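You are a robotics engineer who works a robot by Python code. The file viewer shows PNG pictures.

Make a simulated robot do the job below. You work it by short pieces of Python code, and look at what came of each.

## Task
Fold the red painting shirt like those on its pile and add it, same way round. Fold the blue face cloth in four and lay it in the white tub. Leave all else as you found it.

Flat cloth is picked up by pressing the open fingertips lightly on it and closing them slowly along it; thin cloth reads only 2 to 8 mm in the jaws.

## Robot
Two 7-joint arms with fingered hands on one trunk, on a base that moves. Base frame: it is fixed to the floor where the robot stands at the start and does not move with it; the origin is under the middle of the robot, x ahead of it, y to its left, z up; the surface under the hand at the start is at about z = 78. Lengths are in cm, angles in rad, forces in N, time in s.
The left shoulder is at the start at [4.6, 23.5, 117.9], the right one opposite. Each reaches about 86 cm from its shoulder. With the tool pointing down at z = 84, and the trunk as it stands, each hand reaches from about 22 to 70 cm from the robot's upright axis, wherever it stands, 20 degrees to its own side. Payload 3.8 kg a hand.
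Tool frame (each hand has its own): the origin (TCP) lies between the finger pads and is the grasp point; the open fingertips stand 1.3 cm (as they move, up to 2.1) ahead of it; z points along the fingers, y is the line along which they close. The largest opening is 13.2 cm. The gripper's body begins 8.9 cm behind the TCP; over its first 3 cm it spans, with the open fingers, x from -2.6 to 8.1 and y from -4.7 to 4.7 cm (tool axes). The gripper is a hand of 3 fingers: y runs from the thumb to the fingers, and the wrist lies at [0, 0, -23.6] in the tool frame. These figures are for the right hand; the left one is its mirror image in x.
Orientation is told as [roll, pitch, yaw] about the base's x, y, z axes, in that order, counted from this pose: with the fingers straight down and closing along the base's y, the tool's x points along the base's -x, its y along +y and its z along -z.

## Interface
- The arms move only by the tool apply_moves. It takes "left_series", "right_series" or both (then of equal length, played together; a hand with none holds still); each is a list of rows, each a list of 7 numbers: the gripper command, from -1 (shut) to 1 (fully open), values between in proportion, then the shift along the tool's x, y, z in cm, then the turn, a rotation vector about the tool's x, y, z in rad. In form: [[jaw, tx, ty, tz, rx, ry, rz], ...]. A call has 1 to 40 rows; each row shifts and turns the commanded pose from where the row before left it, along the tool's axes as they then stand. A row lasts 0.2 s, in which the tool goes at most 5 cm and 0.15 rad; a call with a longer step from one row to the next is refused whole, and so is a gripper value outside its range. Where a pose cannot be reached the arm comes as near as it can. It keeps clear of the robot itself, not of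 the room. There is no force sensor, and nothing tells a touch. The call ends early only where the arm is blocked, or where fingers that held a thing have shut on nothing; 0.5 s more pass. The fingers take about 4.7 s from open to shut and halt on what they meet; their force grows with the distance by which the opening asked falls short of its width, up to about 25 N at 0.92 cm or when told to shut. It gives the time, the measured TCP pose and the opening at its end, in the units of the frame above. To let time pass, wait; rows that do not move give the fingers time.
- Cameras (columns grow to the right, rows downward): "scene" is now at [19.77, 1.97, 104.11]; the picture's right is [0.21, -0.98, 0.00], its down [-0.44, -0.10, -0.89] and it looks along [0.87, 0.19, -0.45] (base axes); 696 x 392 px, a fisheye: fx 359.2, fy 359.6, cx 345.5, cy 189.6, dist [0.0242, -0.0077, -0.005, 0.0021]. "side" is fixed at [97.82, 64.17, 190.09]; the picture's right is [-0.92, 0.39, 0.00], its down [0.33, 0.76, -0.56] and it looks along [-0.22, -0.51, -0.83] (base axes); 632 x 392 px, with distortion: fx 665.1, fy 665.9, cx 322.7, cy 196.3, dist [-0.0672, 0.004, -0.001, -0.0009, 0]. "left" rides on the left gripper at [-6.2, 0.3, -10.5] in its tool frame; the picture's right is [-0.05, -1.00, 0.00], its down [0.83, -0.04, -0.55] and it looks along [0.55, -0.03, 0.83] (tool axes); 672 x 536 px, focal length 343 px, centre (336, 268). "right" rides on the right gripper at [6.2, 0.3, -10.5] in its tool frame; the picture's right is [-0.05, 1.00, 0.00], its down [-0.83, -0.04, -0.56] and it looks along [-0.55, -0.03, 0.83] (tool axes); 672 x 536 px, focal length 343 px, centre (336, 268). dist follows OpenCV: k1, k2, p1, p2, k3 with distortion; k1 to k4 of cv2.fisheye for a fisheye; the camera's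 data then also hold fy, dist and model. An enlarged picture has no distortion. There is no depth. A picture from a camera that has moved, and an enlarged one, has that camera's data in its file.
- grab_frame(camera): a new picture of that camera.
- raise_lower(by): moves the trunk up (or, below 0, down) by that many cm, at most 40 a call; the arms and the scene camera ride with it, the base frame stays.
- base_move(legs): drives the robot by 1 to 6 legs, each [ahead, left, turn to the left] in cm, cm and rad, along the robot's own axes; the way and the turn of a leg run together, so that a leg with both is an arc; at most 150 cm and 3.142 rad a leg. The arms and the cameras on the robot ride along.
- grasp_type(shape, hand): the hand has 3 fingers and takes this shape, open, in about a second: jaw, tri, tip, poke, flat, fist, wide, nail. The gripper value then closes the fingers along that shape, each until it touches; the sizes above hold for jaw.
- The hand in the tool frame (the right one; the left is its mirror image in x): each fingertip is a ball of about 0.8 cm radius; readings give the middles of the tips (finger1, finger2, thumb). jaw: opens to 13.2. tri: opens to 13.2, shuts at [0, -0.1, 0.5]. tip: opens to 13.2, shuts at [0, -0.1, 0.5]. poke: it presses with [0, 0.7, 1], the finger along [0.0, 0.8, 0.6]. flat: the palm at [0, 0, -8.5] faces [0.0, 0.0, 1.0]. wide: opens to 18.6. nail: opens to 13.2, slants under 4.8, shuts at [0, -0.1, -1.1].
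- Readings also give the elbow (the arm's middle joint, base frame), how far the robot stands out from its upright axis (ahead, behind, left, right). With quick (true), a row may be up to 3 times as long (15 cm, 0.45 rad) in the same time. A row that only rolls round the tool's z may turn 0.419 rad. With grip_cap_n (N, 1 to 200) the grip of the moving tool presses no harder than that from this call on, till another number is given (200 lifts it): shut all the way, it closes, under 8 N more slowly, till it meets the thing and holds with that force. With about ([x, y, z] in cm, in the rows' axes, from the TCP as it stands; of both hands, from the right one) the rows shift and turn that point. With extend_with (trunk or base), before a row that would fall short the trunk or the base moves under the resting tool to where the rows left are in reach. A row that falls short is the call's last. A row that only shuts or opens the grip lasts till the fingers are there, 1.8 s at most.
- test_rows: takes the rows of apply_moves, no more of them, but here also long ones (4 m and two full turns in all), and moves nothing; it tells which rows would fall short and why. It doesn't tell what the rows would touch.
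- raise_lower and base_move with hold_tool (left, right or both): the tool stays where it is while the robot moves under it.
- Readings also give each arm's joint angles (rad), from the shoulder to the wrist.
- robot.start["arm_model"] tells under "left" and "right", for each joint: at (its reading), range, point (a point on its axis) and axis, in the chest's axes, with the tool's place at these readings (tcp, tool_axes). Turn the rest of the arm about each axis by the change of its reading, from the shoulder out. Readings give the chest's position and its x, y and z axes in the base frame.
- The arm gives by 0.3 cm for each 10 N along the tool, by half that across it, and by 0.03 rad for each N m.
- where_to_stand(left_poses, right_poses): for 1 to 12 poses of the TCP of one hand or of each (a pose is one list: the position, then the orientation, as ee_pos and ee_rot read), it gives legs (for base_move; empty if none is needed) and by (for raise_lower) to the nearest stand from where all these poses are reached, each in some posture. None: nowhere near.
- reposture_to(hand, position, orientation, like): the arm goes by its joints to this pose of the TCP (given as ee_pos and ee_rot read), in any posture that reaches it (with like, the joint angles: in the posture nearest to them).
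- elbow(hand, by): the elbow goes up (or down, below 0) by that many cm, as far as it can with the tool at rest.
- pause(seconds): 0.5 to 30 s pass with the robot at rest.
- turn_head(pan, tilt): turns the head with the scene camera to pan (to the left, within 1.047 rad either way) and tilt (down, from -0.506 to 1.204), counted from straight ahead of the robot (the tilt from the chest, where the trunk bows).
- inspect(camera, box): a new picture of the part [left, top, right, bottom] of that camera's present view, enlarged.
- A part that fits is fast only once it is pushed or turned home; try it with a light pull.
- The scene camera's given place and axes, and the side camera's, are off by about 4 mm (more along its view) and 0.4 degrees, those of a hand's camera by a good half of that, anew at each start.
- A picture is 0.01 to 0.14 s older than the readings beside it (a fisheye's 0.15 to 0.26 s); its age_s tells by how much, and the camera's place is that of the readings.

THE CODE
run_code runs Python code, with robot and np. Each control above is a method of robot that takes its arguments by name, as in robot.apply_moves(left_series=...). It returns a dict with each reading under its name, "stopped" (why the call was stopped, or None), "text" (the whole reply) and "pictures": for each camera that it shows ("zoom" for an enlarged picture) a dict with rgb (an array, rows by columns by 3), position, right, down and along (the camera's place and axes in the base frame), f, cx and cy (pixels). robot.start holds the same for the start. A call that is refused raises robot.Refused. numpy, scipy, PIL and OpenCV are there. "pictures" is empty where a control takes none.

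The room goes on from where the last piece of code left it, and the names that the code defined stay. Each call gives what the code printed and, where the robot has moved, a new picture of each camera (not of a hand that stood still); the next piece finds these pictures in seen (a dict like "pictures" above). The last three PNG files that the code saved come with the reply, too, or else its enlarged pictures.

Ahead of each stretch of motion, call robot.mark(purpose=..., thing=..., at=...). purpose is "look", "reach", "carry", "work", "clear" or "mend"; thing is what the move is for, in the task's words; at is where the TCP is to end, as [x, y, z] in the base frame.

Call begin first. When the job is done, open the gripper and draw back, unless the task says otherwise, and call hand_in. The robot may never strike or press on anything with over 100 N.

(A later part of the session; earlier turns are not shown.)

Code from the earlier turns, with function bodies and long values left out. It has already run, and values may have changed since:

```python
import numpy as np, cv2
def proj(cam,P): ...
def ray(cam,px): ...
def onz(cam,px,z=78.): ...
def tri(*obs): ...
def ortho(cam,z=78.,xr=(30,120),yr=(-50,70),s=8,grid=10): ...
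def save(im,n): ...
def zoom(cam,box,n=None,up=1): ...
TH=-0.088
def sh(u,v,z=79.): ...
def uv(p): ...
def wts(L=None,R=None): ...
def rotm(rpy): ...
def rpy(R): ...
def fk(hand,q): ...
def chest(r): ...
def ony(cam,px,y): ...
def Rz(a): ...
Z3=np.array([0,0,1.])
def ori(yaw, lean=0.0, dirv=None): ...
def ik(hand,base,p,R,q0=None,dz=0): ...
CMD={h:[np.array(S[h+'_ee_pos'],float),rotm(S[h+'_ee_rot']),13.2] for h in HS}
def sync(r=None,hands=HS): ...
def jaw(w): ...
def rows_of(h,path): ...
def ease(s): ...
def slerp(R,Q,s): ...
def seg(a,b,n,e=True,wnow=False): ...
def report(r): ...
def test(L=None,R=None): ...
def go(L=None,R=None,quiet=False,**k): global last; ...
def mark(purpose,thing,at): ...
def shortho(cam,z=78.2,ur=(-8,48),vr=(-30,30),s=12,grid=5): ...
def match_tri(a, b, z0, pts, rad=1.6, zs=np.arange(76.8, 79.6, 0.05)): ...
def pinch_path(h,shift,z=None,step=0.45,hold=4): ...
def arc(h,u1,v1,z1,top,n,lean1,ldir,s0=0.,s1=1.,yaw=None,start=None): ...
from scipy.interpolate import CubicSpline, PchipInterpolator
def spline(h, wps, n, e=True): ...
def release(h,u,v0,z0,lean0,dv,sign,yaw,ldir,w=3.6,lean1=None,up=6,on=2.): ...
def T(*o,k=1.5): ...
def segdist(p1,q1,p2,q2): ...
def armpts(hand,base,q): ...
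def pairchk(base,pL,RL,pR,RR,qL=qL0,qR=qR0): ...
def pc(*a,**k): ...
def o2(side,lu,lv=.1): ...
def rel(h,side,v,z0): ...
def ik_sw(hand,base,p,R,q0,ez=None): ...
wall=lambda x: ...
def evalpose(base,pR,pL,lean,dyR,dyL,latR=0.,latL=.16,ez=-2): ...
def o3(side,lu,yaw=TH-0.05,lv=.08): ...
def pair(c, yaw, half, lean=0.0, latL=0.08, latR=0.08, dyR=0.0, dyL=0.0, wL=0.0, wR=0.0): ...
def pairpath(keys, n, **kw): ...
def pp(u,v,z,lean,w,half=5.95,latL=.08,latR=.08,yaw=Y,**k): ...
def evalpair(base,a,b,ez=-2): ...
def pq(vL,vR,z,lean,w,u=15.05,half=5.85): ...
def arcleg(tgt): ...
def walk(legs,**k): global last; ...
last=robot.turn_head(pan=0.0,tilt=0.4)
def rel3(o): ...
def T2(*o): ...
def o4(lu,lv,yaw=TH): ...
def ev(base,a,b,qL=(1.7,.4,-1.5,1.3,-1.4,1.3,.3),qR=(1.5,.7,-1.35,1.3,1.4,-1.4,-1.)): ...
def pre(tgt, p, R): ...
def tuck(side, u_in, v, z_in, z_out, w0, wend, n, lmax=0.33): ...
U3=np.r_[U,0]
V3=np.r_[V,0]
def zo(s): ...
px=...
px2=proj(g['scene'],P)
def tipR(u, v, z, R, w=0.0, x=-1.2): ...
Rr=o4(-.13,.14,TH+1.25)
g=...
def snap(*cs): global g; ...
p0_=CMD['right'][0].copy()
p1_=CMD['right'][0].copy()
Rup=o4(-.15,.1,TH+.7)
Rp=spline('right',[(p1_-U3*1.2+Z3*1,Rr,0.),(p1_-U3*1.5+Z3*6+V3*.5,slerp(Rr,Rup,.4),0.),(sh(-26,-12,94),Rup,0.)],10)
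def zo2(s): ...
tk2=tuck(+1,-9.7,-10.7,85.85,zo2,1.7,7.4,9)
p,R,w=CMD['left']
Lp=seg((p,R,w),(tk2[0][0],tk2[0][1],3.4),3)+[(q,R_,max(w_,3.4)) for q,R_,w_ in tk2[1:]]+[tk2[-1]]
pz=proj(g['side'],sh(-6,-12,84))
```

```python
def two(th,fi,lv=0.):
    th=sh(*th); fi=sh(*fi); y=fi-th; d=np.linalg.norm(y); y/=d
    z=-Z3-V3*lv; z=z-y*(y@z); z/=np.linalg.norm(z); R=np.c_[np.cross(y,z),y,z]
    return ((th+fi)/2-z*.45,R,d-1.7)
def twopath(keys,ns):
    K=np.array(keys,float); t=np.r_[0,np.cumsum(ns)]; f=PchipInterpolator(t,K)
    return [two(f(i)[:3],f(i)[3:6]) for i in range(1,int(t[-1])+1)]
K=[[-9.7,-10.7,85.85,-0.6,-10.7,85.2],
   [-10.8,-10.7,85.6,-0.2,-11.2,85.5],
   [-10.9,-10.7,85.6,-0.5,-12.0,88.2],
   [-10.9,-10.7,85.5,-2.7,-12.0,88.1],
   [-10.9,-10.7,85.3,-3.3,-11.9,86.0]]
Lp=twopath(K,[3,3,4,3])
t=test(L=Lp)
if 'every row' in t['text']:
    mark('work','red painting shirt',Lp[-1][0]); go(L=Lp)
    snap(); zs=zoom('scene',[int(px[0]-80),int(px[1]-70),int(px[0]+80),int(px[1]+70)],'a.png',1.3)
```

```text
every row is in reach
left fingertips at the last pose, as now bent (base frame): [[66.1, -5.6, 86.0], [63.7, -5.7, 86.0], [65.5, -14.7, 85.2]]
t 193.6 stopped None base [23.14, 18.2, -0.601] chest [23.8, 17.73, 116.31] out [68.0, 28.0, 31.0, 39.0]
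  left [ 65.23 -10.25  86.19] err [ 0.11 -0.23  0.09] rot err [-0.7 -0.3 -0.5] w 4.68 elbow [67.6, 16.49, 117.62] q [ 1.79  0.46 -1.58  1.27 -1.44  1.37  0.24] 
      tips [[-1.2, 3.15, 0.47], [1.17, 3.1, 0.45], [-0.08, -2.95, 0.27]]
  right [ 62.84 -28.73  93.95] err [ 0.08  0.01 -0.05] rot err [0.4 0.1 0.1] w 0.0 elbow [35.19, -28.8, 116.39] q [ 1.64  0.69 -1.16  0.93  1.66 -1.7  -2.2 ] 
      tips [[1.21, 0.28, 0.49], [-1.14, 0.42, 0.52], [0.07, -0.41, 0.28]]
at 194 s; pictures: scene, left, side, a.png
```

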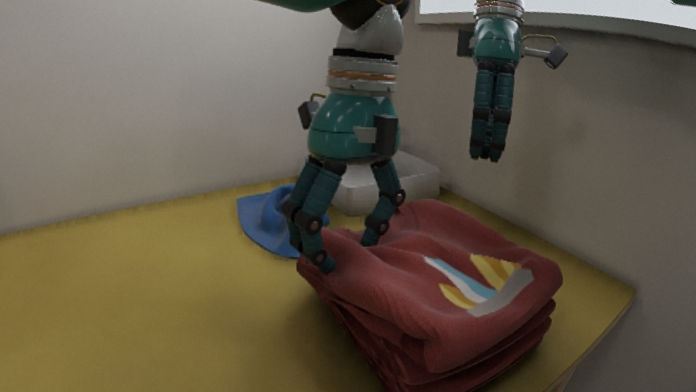

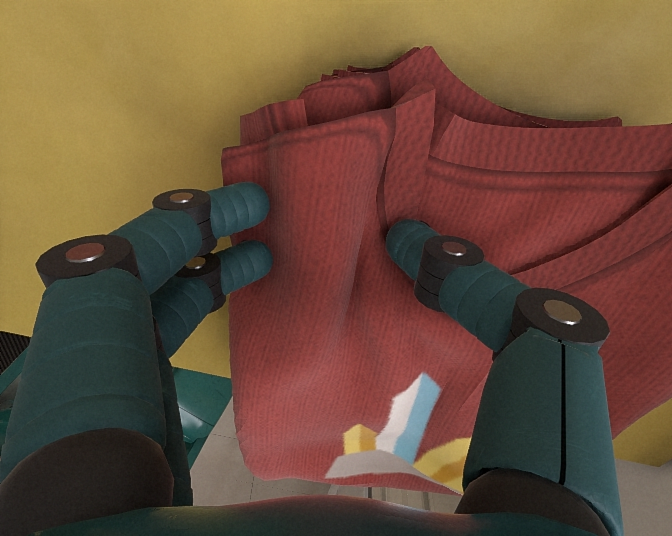

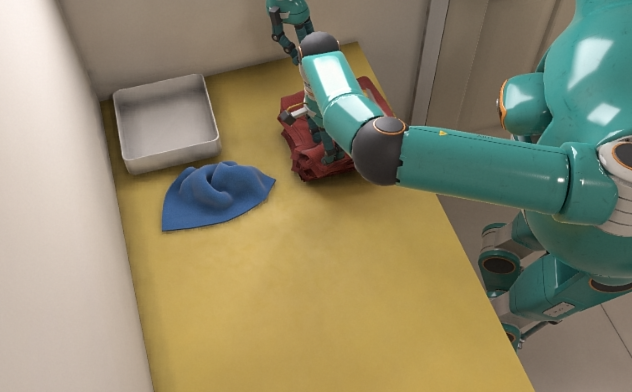

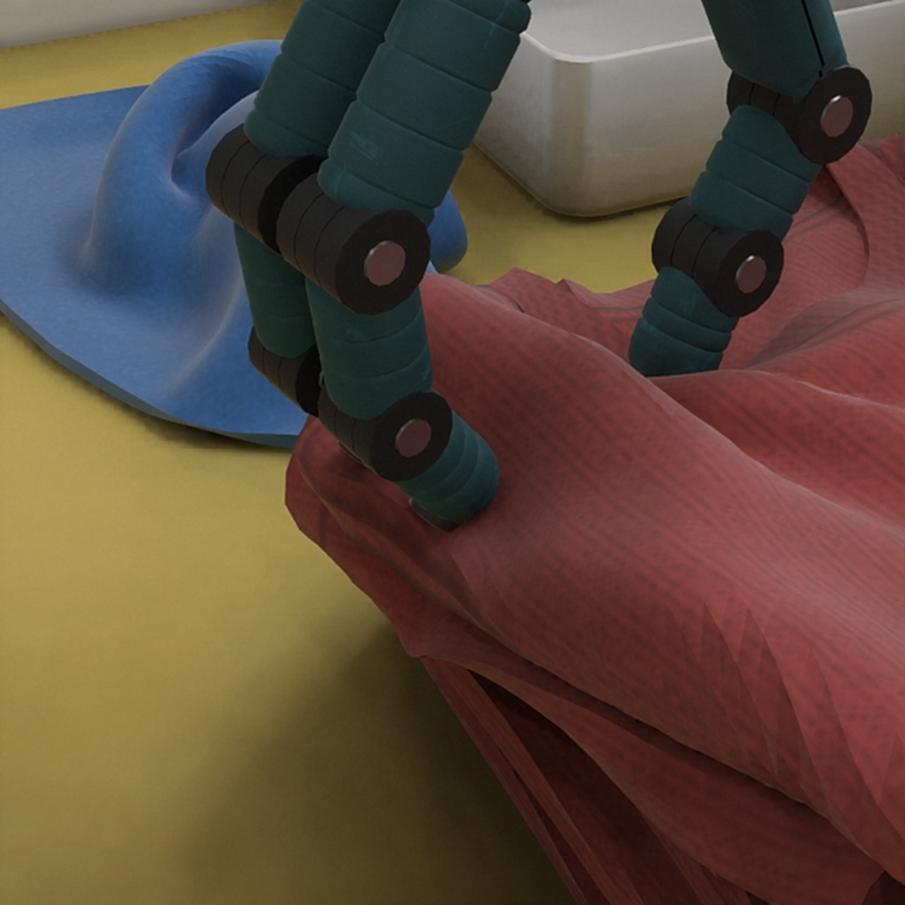

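```python
K=[[-10.9,-10.7,85.3,-3.3,-11.9,86.0],
   [-10.7,-10.7,85.25,-4.5,-11.7,85.25],
   [-10.7,-10.7,85.3,-6.2,-11.4,85.0],
   [-10.8,-10.7,85.6,-7.7,-11.2,84.95]]
Lp=twopath(K,[3,4,4]); Lp+=Lp[-1:]
mark('work','red painting shirt',Lp[-1][0]); go(L=Lp)
snap(); zs2=zoom('scene',[int(px2[0]-130),int(px2[1]-70),int(px2[0]+180),int(px2[1]+140)],'b.png',1.3); zs=zoom('scene',[int(px[0]-80),int(px[1]-70),int(px[0]+80),int(px[1]+70)],'a.png',1.3)
```

```text
t 196.6 stopped None base [23.14, 18.2, -0.601] chest [23.8, 17.76, 116.28] out [68.0, 28.0, 35.0, 39.0]
  left [ 65.36 -12.06  85.9 ] err [0.09 0.   0.18] rot err [0.1 0.  0.3] w 1.6 elbow [70.1, 20.81, 117.59] q [ 1.75  0.61 -1.57  1.51 -1.6   1.09  0.38] 
      tips [[-1.18, 1.36, 0.41], [1.2, 1.44, 0.4], [0.04, -1.14, 0.19]]
  right [ 62.81 -28.7   94.03] err [0.05 0.04 0.03] rot err [0.3 0.1 0.1] w 0.0 elbow [35.19, -28.8, 116.39] q [ 1.65  0.69 -1.16  0.93  1.66 -1.7  -2.2 ] 
      tips [[1.21, 0.28, 0.49], [-1.14, 0.42, 0.52], [-0.04, -0.39, 0.2]]
at 197 s; pictures: scene, left, side, b.png, a.png
```

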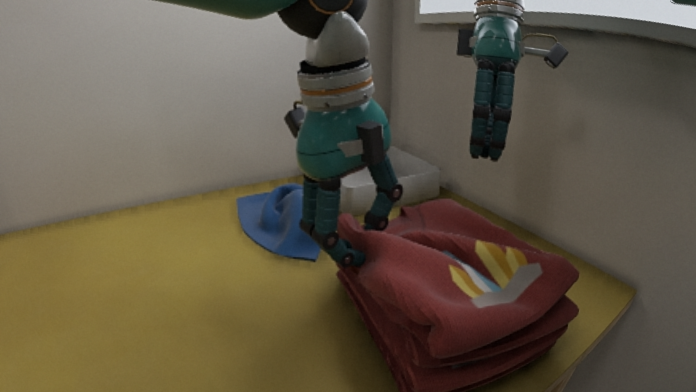

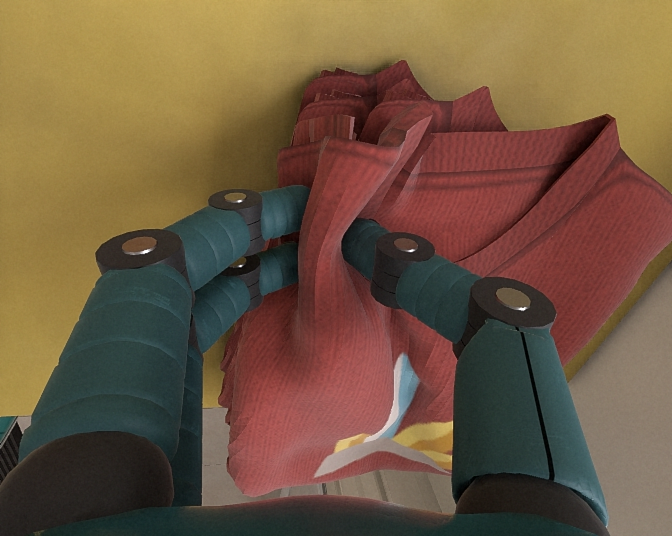

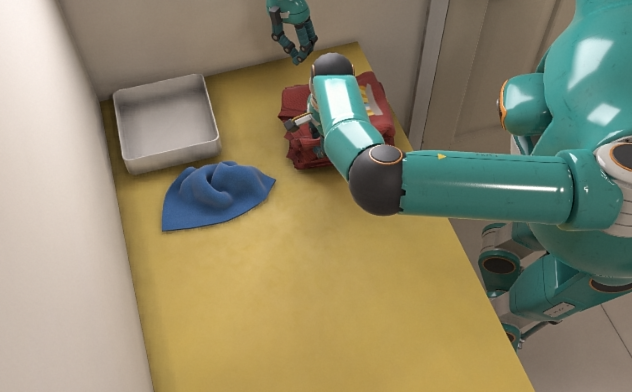

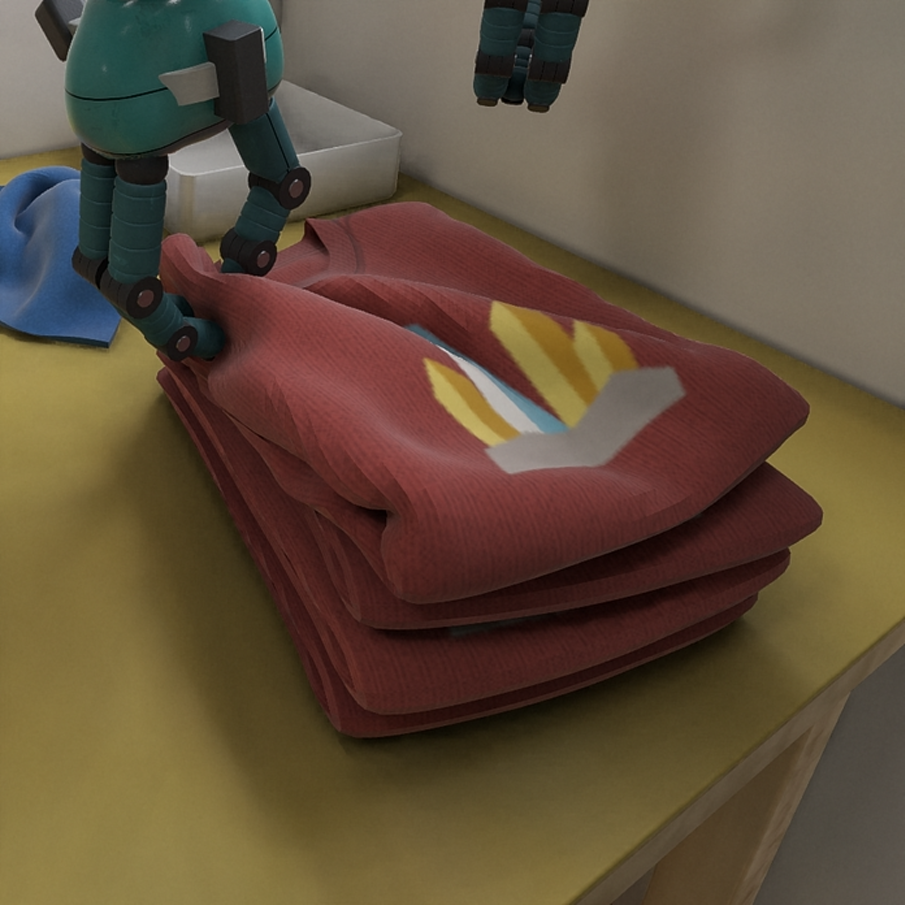

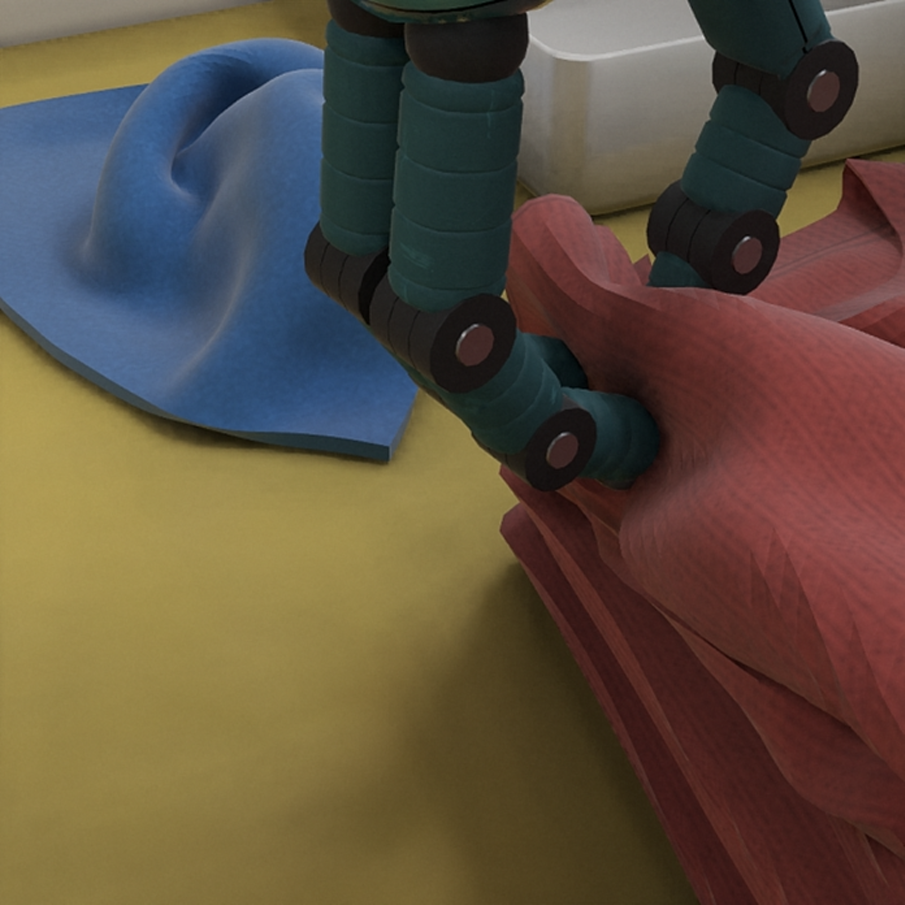

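```python
for n,p0,p1,z in [('s1L',(335,773),(342,737),78.2),('s1R',(709,585),(757,605),78.2),('s2L',(360,758),(360,713),80),('s2R',(727,550),(790,562),80),('s3L',(345,688),(366,627),81.7),('s3R',(730,492),(823,520),81.9),('myL',(405,636),(405,601),83.3),('myR',(768,440),(808,418),83.8)]:
    a=uv(onz(zs2,np.array(p0)/1.3,z)); b=uv(onz(zs2,np.array(p1)/1.3,z)); print(n,a.round(1),b.round(1),(b-a).round(1))
save(np.hstack([shortho(g['left'],83,(-32,4),(-32,2),16),shortho(g['right'],85,(-32,4),(-32,2),16)]),'c.png')
pz=proj(g['side'],sh(-14,-14,83)); zd=zoom('side',[int(pz[0]-70),int(pz[1]-70),int(pz[0]+80),int(pz[1]+65)],'b.png',1.6)
save(g['right']['rgb'],'a.png')
```

```text
s1L [ -4.9 -26. ] [ -5.8 -25.2] [-0.9  0.7]
s1R [-21.7 -27.6] [-22.4 -29. ] [-0.7 -1.4]
s2L [ -4.9 -26.8] [ -5.8 -25.8] [-0.9  1. ]
s2R [-21.9 -27.7] [-23.3 -29.2] [-1.5 -1.4]
s3L [ -5.  -25.8] [ -6.9 -24.6] [-1.9  1.2]
s3R [-22.5 -27. ] [-24.  -29.4] [-1.5 -2.4]
myL [ -6.7 -26.3] [ -7.6 -25.4] [-0.8  0.9]
myR [-24.  -27.1] [-26.7 -27.2] [-2.7 -0.1]
at 197 s; pictures: c.png, b.png, a.png
```

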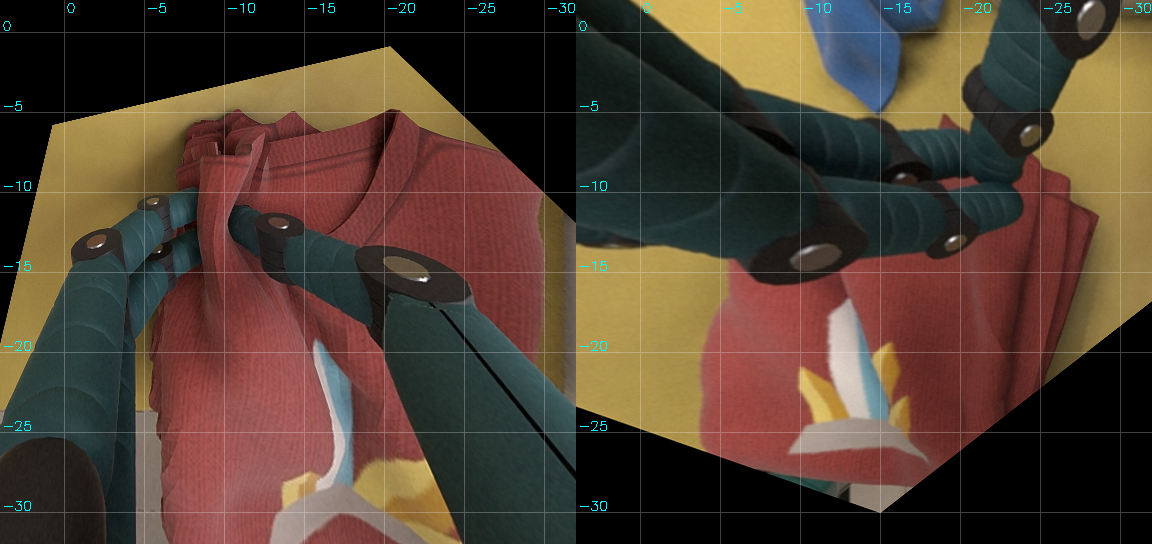

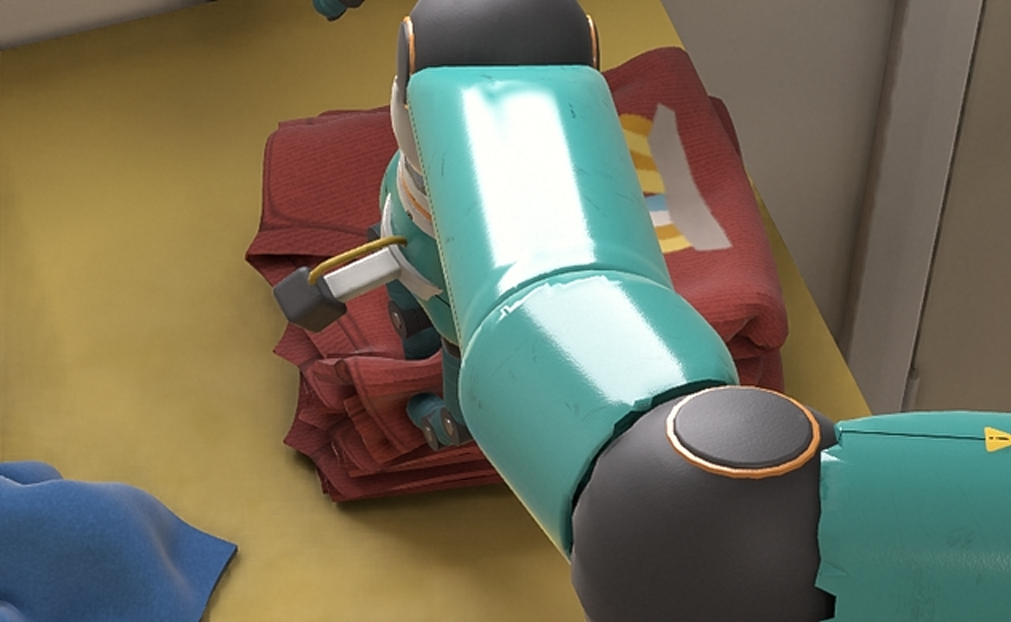

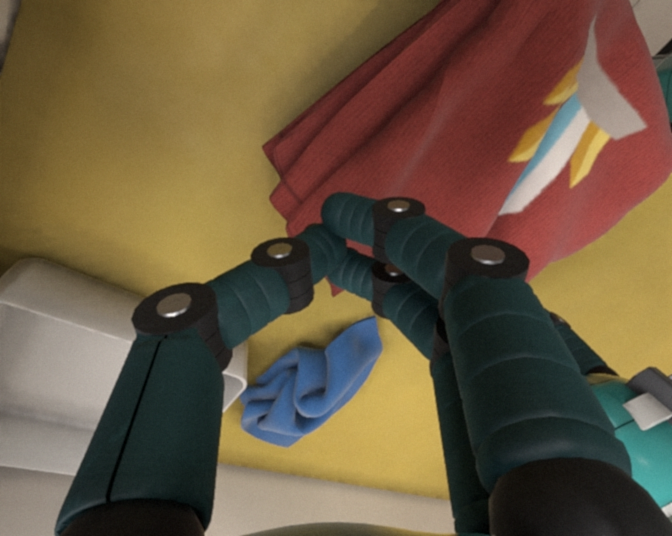

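```python
B0=tuple(last['robot x, y, heading'])
for lv in (.1,.15,.2,.25):
    Rq=o4(-.05,lv,TH-np.pi/2-.07)
    for (u_,v_) in ((-29.5,-17),(-23.85,-14.5)):
        pq=sh(u_,v_,79.4)-Rq@np.array([1.2,.35,.45])
        print(lv,uv(pq).round(1),round(pq[2],1),ev(B0,(CMD['left'][0],CMD['left'][1]),(pq,Rq),qR=(1.5,.7,-1.35,1.1,1.5,-1.4,0.2)),'cam',uv(pq+Rq@np.array([6.2,.3,-10.5])).round(1))
print(last['right_joint angles'])
```

```text
0.1 [-30.7 -17.4] 79.8 {'eL': 0.0, 'eR': 0.0, 'elR': 1.05, 'elL': 1.48, 'q7': 0.12, 'gap': 4.21, 'd': 28.18} cam [-25.1 -15.6]
0.1 [-25.  -14.9] 79.8 {'eL': 0.0, 'eR': 0.0, 'elR': 1.06, 'elL': 1.48, 'q7': 0.24, 'gap': 6.39, 'd': 22.49} cam [-19.4 -13.1]
0.15 [-30.7 -17.4] 79.9 {'eL': 0.0, 'eR': 0.0, 'elR': 0.96, 'elL': 1.48, 'q7': 0.09, 'gap': 5.25, 'd': 28.08} cam [-25.1 -15. ]
0.15 [-25.  -14.9] 79.9 {'eL': 0.0, 'eR': 0.0, 'elR': 0.97, 'elL': 1.48, 'q7': 0.2, 'gap': 7.54, 'd': 22.51} cam [-19.4 -12.5]
0.2 [-30.7 -17.3] 79.9 {'eL': 0.0, 'eR': 0.0, 'elR': 0.86, 'elL': 1.48, 'q7': 0.05, 'gap': 6.47, 'd': 27.85} cam [-25.1 -14.5]
0.2 [-25.  -14.8] 79.9 {'eL': 0.0, 'eR': 0.0, 'elR': 0.87, 'elL': 1.48, 'q7': 0.16, 'gap': 8.89, 'd': 22.43} cam [-19.4 -12. ]
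0.25 [-30.7 -17.3] 79.9 {'eL': 0.0, 'eR': 0.0, 'elR': 0.75, 'elL': 1.48, 'q7': -0.0, 'gap': 7.95, 'd': 27.43} cam [-25.1 -14. ]
0.25 [-25.  -14.8] 79.9 {'eL': 0.0, 'eR': 0.0, 'elR': 0.75, 'elL': 1.48, 'q7': 0.1, 'gap': 10.52, 'd': 22.17} cam [-19.4 -11.5]
[1.646, 0.691, -1.161, 0.929, 1.655, -1.7, -2.196]
at 197 s; pictures: none, as the robot has not moved
```

```python
Rq=o4(-.05,.17,TH-np.pi/2-.07)
def tq(u_,v_,z=79.4): return sh(u_,v_,z)-Rq@np.array([1.2,.35,.45])
pq=tq(-29.6,-17)
Rm=o4(-.08,.15,TH-.4); Rm2=o4(-.05,.17,TH-1.3)
Rp=spline('right',[(sh(-29,-14.5,93),Rm,0.),(pq+Z3*9,Rm2,0.),(pq+Z3*4.5,Rq,0.),(pq,Rq,0.)],28)
p,R,w=CMD['left']
Lp=[(p,R,w)]*22+seg((p,R,w),(p+Z3*1.4,R,w),6)
t=test(L=Lp,R=Rp)
if 'every row' in t['text']:
    mark('mend','pile of shirts',pq); go(L=Lp,R=Rp)
    e=last['right_elbow']; print('gap',e[1]-7.5-wall(e[0]))
    snap(); zs2=zoom('scene',[int(px2[0]-130),int(px2[1]-70),int(px2[0]+180),int(px2[1]+140)],'a.png',1.3)
```

```text
every row is in reach
left fingertips at the last pose, as now bent (base frame): [[66.4, -10.8, 86.4], [64.0, -10.8, 86.4], [65.4, -13.2, 87.1]]
right fingertips at the last pose, as now bent (base frame): [[57.5, -31.8, 79.4], [57.1, -34.2, 79.3], [56.6, -32.9, 79.8]]
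t 202.7 stopped None base [23.14, 18.2, -0.601] chest [23.82, 17.72, 116.28] out [66.0, 28.0, 36.0, 41.0]
  left [ 65.31 -12.1   87.1 ] err [ 0.04 -0.04 -0.02] rot err [-0.2 -0.   0.1] w 1.21 elbow [70.1, 21.0, 118.3] q [ 1.76  0.62 -1.56  1.52 -1.59  1.1   0.39] 
      tips [[-1.26, 1.5, 0.53], [1.25, 1.63, 0.48], [-0.08, -1.47, 0.51]]
  right [ 57.07 -33.02  79.97] err [0.07 0.03 0.11] rot err [0.3 0.2 0.3] w 0.0 elbow [32.29, -30.18, 110.29] q [ 1.45  0.72 -1.29  0.97  1.55 -1.51  0.1 ] 
      tips [[1.21, 0.28, 0.49], [-1.14, 0.42, 0.52], [0.07, -0.32, 0.28]]
gap 4.800069999999998
at 203 s; pictures: scene, right, left, side, a.png
```

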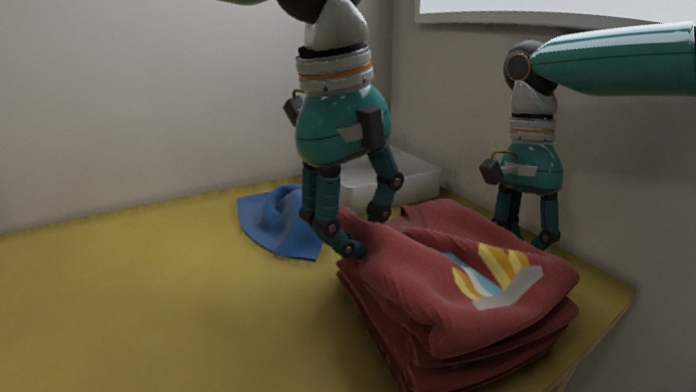

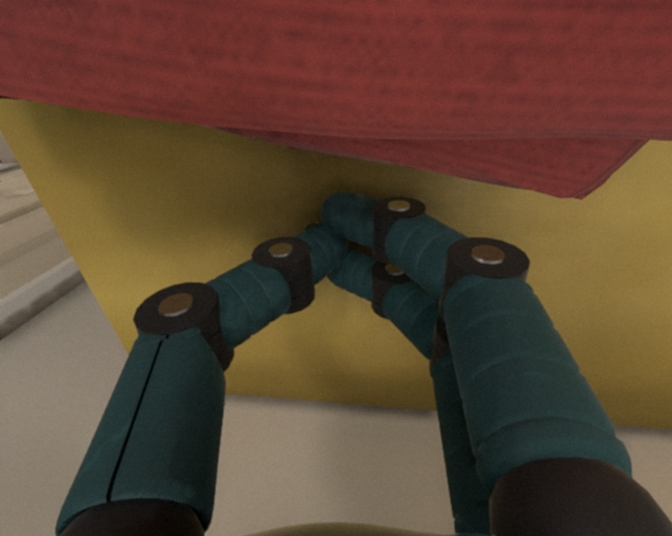

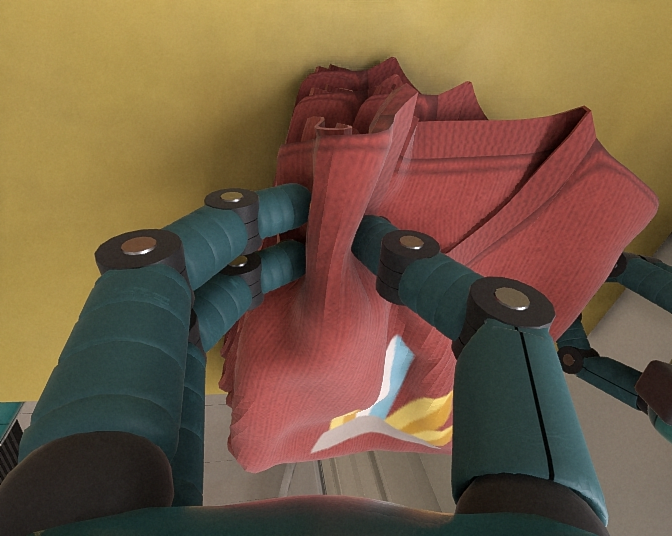

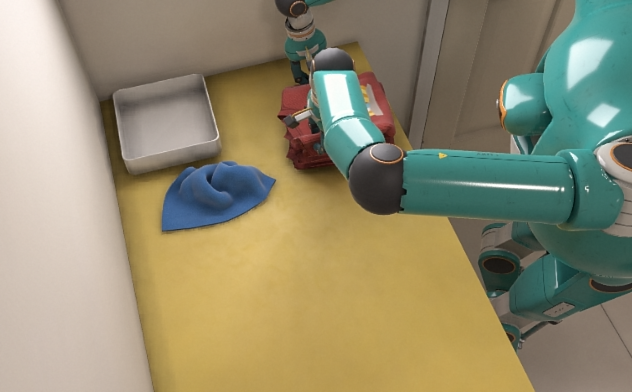

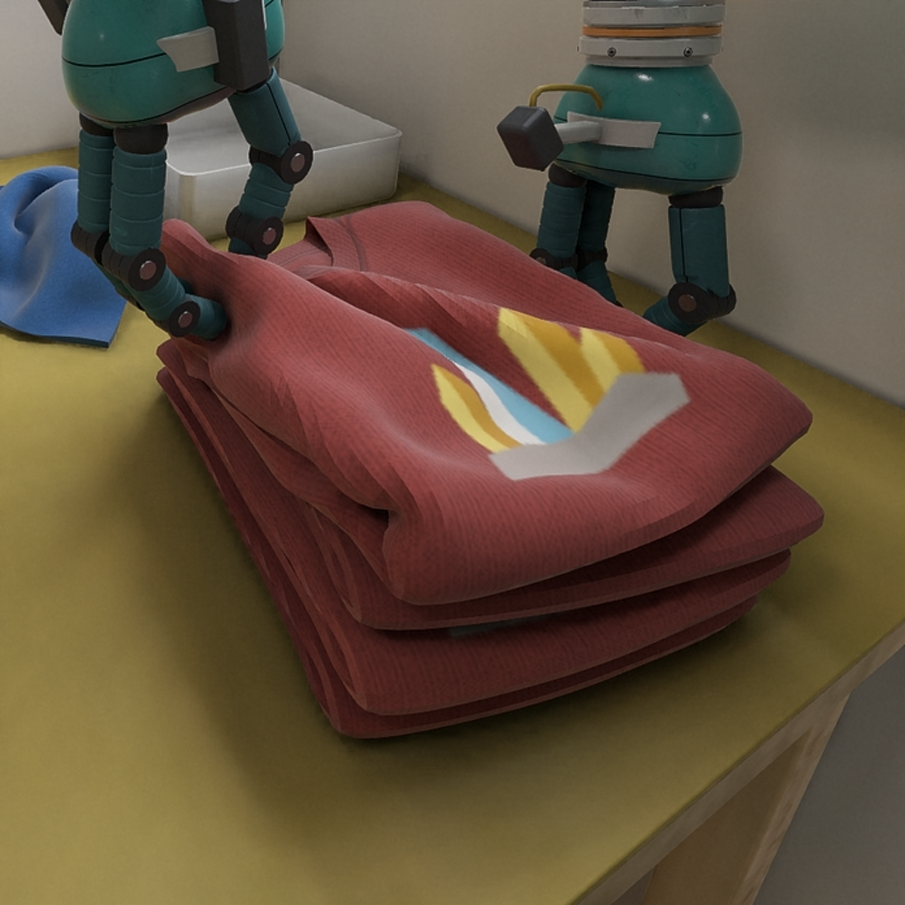

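```python
Rp=spline('right',[(tq(-28.4,-16.95),Rq,0.),(tq(-25.5,-15.4),Rq,0.)],12)
p,R,w=CMD['left']; Lp=seg((p,R,w),(p+U3*.6,R,w),12)
mark('mend','pile of shirts',Rp[-1][0]); go(L=Lp,R=Rp)
snap(); zs2=zoom('scene',[int(px2[0]-130),int(px2[1]-70),int(px2[0]+180),int(px2[1]+140)],'a.png',1.3)
```

```text
t 205.5 stopped None base [23.14, 18.2, -0.601] chest [23.8, 17.71, 116.28] out [66.0, 28.0, 36.0, 40.0]
  left [ 65.36 -11.52  87.12] err [ 0.03 -0.06  0.  ] rot err [0.  0.  0.1] w 1.21 elbow [70.38, 21.59, 118.4] q [ 1.76  0.64 -1.56  1.55 -1.59  1.1   0.39] 
      tips [[-1.26, 1.5, 0.53], [1.25, 1.63, 0.48], [-0.08, -1.47, 0.51]]
  right [ 58.99 -29.1   79.92] err [0.03 0.01 0.06] rot err [0.3 0.2 0.3] w 0.0 elbow [33.81, -28.91, 109.9] q [ 1.46  0.66 -1.29  1.    1.53 -1.52  0.18] 
      tips [[1.21, 0.28, 0.49], [-1.14, 0.42, 0.52], [0.03, -0.35, 0.28]]
at 206 s; pictures: scene, right, left, side, a.png
```

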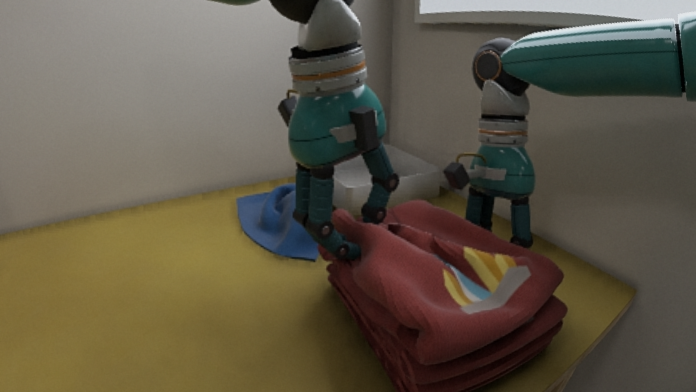

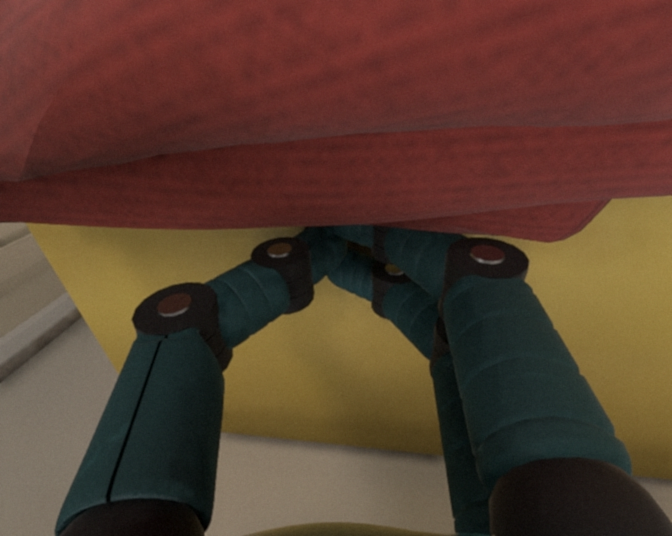

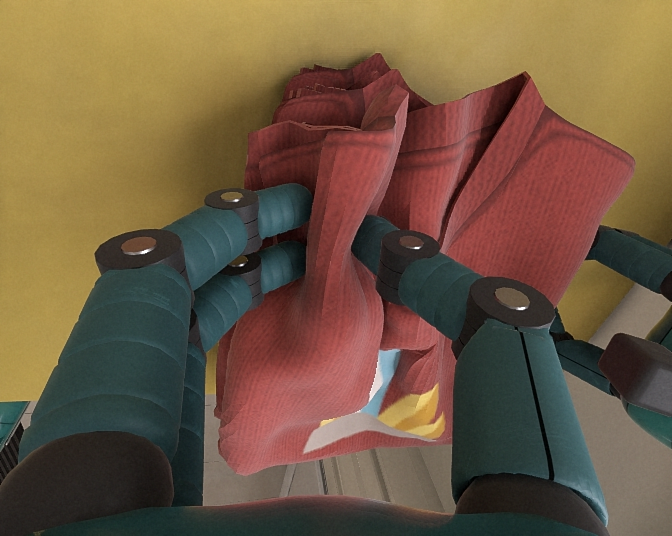

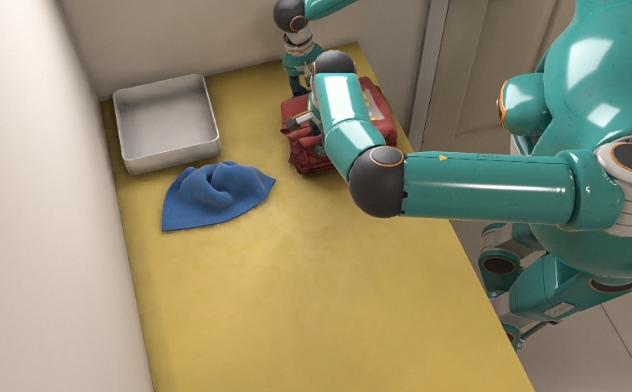

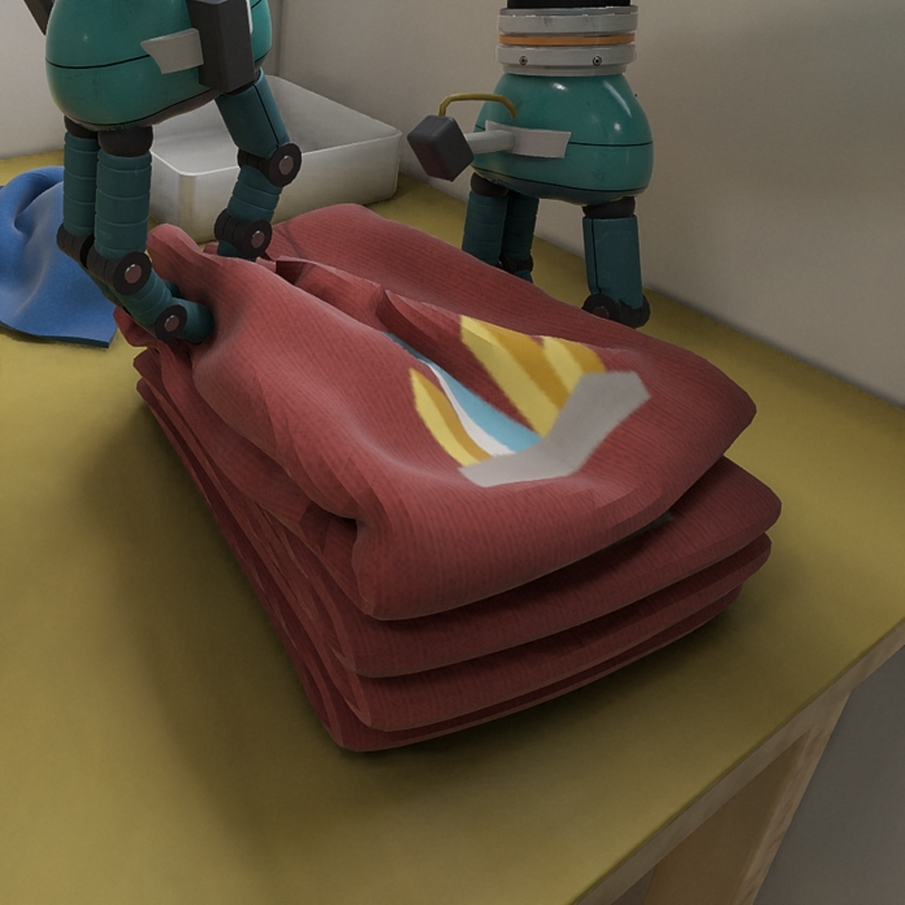

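```python
for n,p0,p1,z in [('s1L',(335,773),(345,750),78.2),('s1R',(709,585),(742,597),78.2),('s2L',(360,758),(370,728),80),('s2R',(727,550),(770,555),80),('s3L',(345,688),(362,675),81.7),('s3R',(730,492),(780,512),81.9),('myL',(405,636),(375,618),83.3)]:
    a=uv(onz(zs2,np.array(p0)/1.3,z)); b=uv(onz(zs2,np.array(p1)/1.3,z)); print(n,a.round(1),b.round(1),(b-a).round(1))
print('R shoulder',T2((g['left'],(634,160),1),(zs2,(358,204),1.3)))
print('myR',[uv(onz(zs2,np.array((755,412))/1.3,z)).round(1) for z in (83.5,84.5,85.5)])
save(shortho(g['left'],85,(-32,4),(-32,2),20),'c.png')
pz=proj(g['side'],sh(-14,-14,83)); zd=zoom('side',[int(pz[0]-70),int(pz[1]-70),int(pz[0]+80),int(pz[1]+65)],'b.png',1.6)
```

```text
s1L [ -4.9 -26. ] [ -5.6 -25.6] [-0.7  0.4]
s1R [-21.7 -27.6] [-22.3 -28.5] [-0.5 -0.9]
s2L [ -5.  -26.8] [ -5.8 -26.3] [-0.8  0.5]
s2R [-21.9 -27.7] [-23.1 -28.7] [-1.2 -0.9]
s3L [ -5.1 -25.8] [ -5.8 -25.8] [-0.7  0.1]
s3R [-22.5 -27. ] [-23.1 -28.5] [-0.6 -1.4]
myL [ -6.8 -26.3] [ -6.4 -25.4] [0.4 0.9]
R shoulder (array([-21.8 ,  -6.31,  85.42]), [0.28, 0.28])
myR [array([-25.7, -25.8]), array([-24.2, -26.4]), array([-22.6, -26.9])]
at 206 s; pictures: c.png, b.png
```

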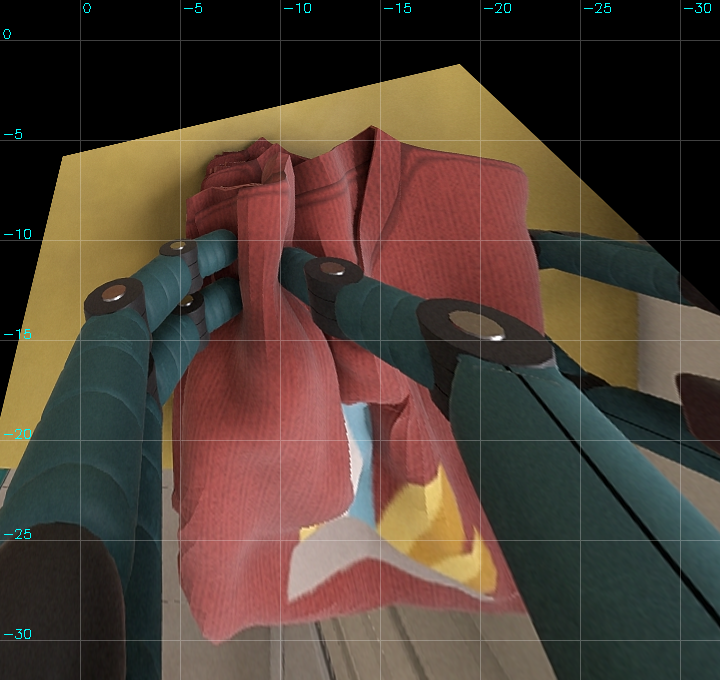

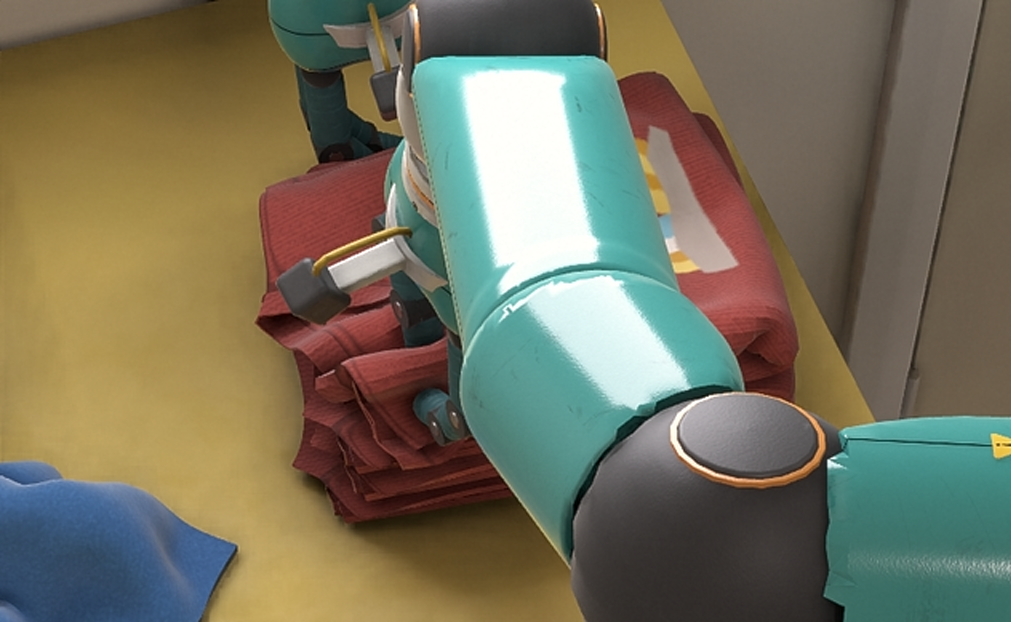

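```python
Rp=spline('right',[(tq(-24.05,-14.15),Rq,0.)],7)
p,R,w=CMD['left']; Lp=seg((p,R,w),(p+U3*1.4,R,w),7)
mark('mend','pile of shirts',Rp[-1][0]); go(L=Lp,R=Rp,quiet=True)
pq=CMD['right'][0]
Rh=o4(-.25,.08,TH)
Rp=spline('right',[(pq-U3*1.5+Z3*1.5,Rq,0.),(pq-U3*1.8+Z3*8+V3*1,o4(-.08,.15,TH-1.5),1.5),(sh(-24.5,-11.5,92.5),o4(-.18,.1,TH-.7),4.5),(sh(-20.5,-10,91.5),Rh,6.5)],20)
t=test(R=Rp)
if 'every row' in t['text']:
    mark('reach','red painting shirt',Rp[-1][0]); go(R=Rp)
    e=last['right_elbow']; print('gap',e[1]-7.5-wall(e[0]))
snap(); zs2=zoom('scene',[int(px2[0]-130),int(px2[1]-70),int(px2[0]+180),int(px2[1]+140)],'a.png',1.3)
save(np.hstack([shortho(g['left'],85,(-32,4),(-32,2),16),shortho(g['right'],85.3,(-32,4),(-32,2),16)]),'c.png')
```

```text
every row is in reach
right fingertips at the last pose, as now bent (base frame): [[64.1, -22.8, 91.2], [66.5, -23.0, 91.0], [65.2, -23.7, 91.2]]
t 211.9 stopped None base [23.14, 18.2, -0.601] chest [23.82, 17.72, 116.27] out [68.0, 28.0, 37.0, 37.0]
  left [ 65.5  -10.13  87.07] err [ 0.05 -0.06 -0.05] rot err [-0.2 -0.   0.1] w 1.21 elbow [70.91, 22.79, 118.59] q [ 1.76  0.68 -1.57  1.6  -1.61  1.09  0.41] 
      tips [[-1.26, 1.5, 0.53], [1.25, 1.63, 0.48], [-0.08, -1.47, 0.51]]
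  right [ 65.31 -23.41  91.5 ] err [0.07 0.03 0.  ] rot err [-0.5  0.  -0.1] w 6.4 elbow [36.81, -27.19, 114.2] q [ 1.6   0.6  -1.12  0.91  1.67 -1.64 -1.45] 
      tips [[1.19, 3.98, 0.41], [-1.23, 4.01, 0.5], [0.04, -4.1, 0.46]]
gap 8.165230000000001
at 212 s; pictures: scene, right, left, side, a.png, c.png
```

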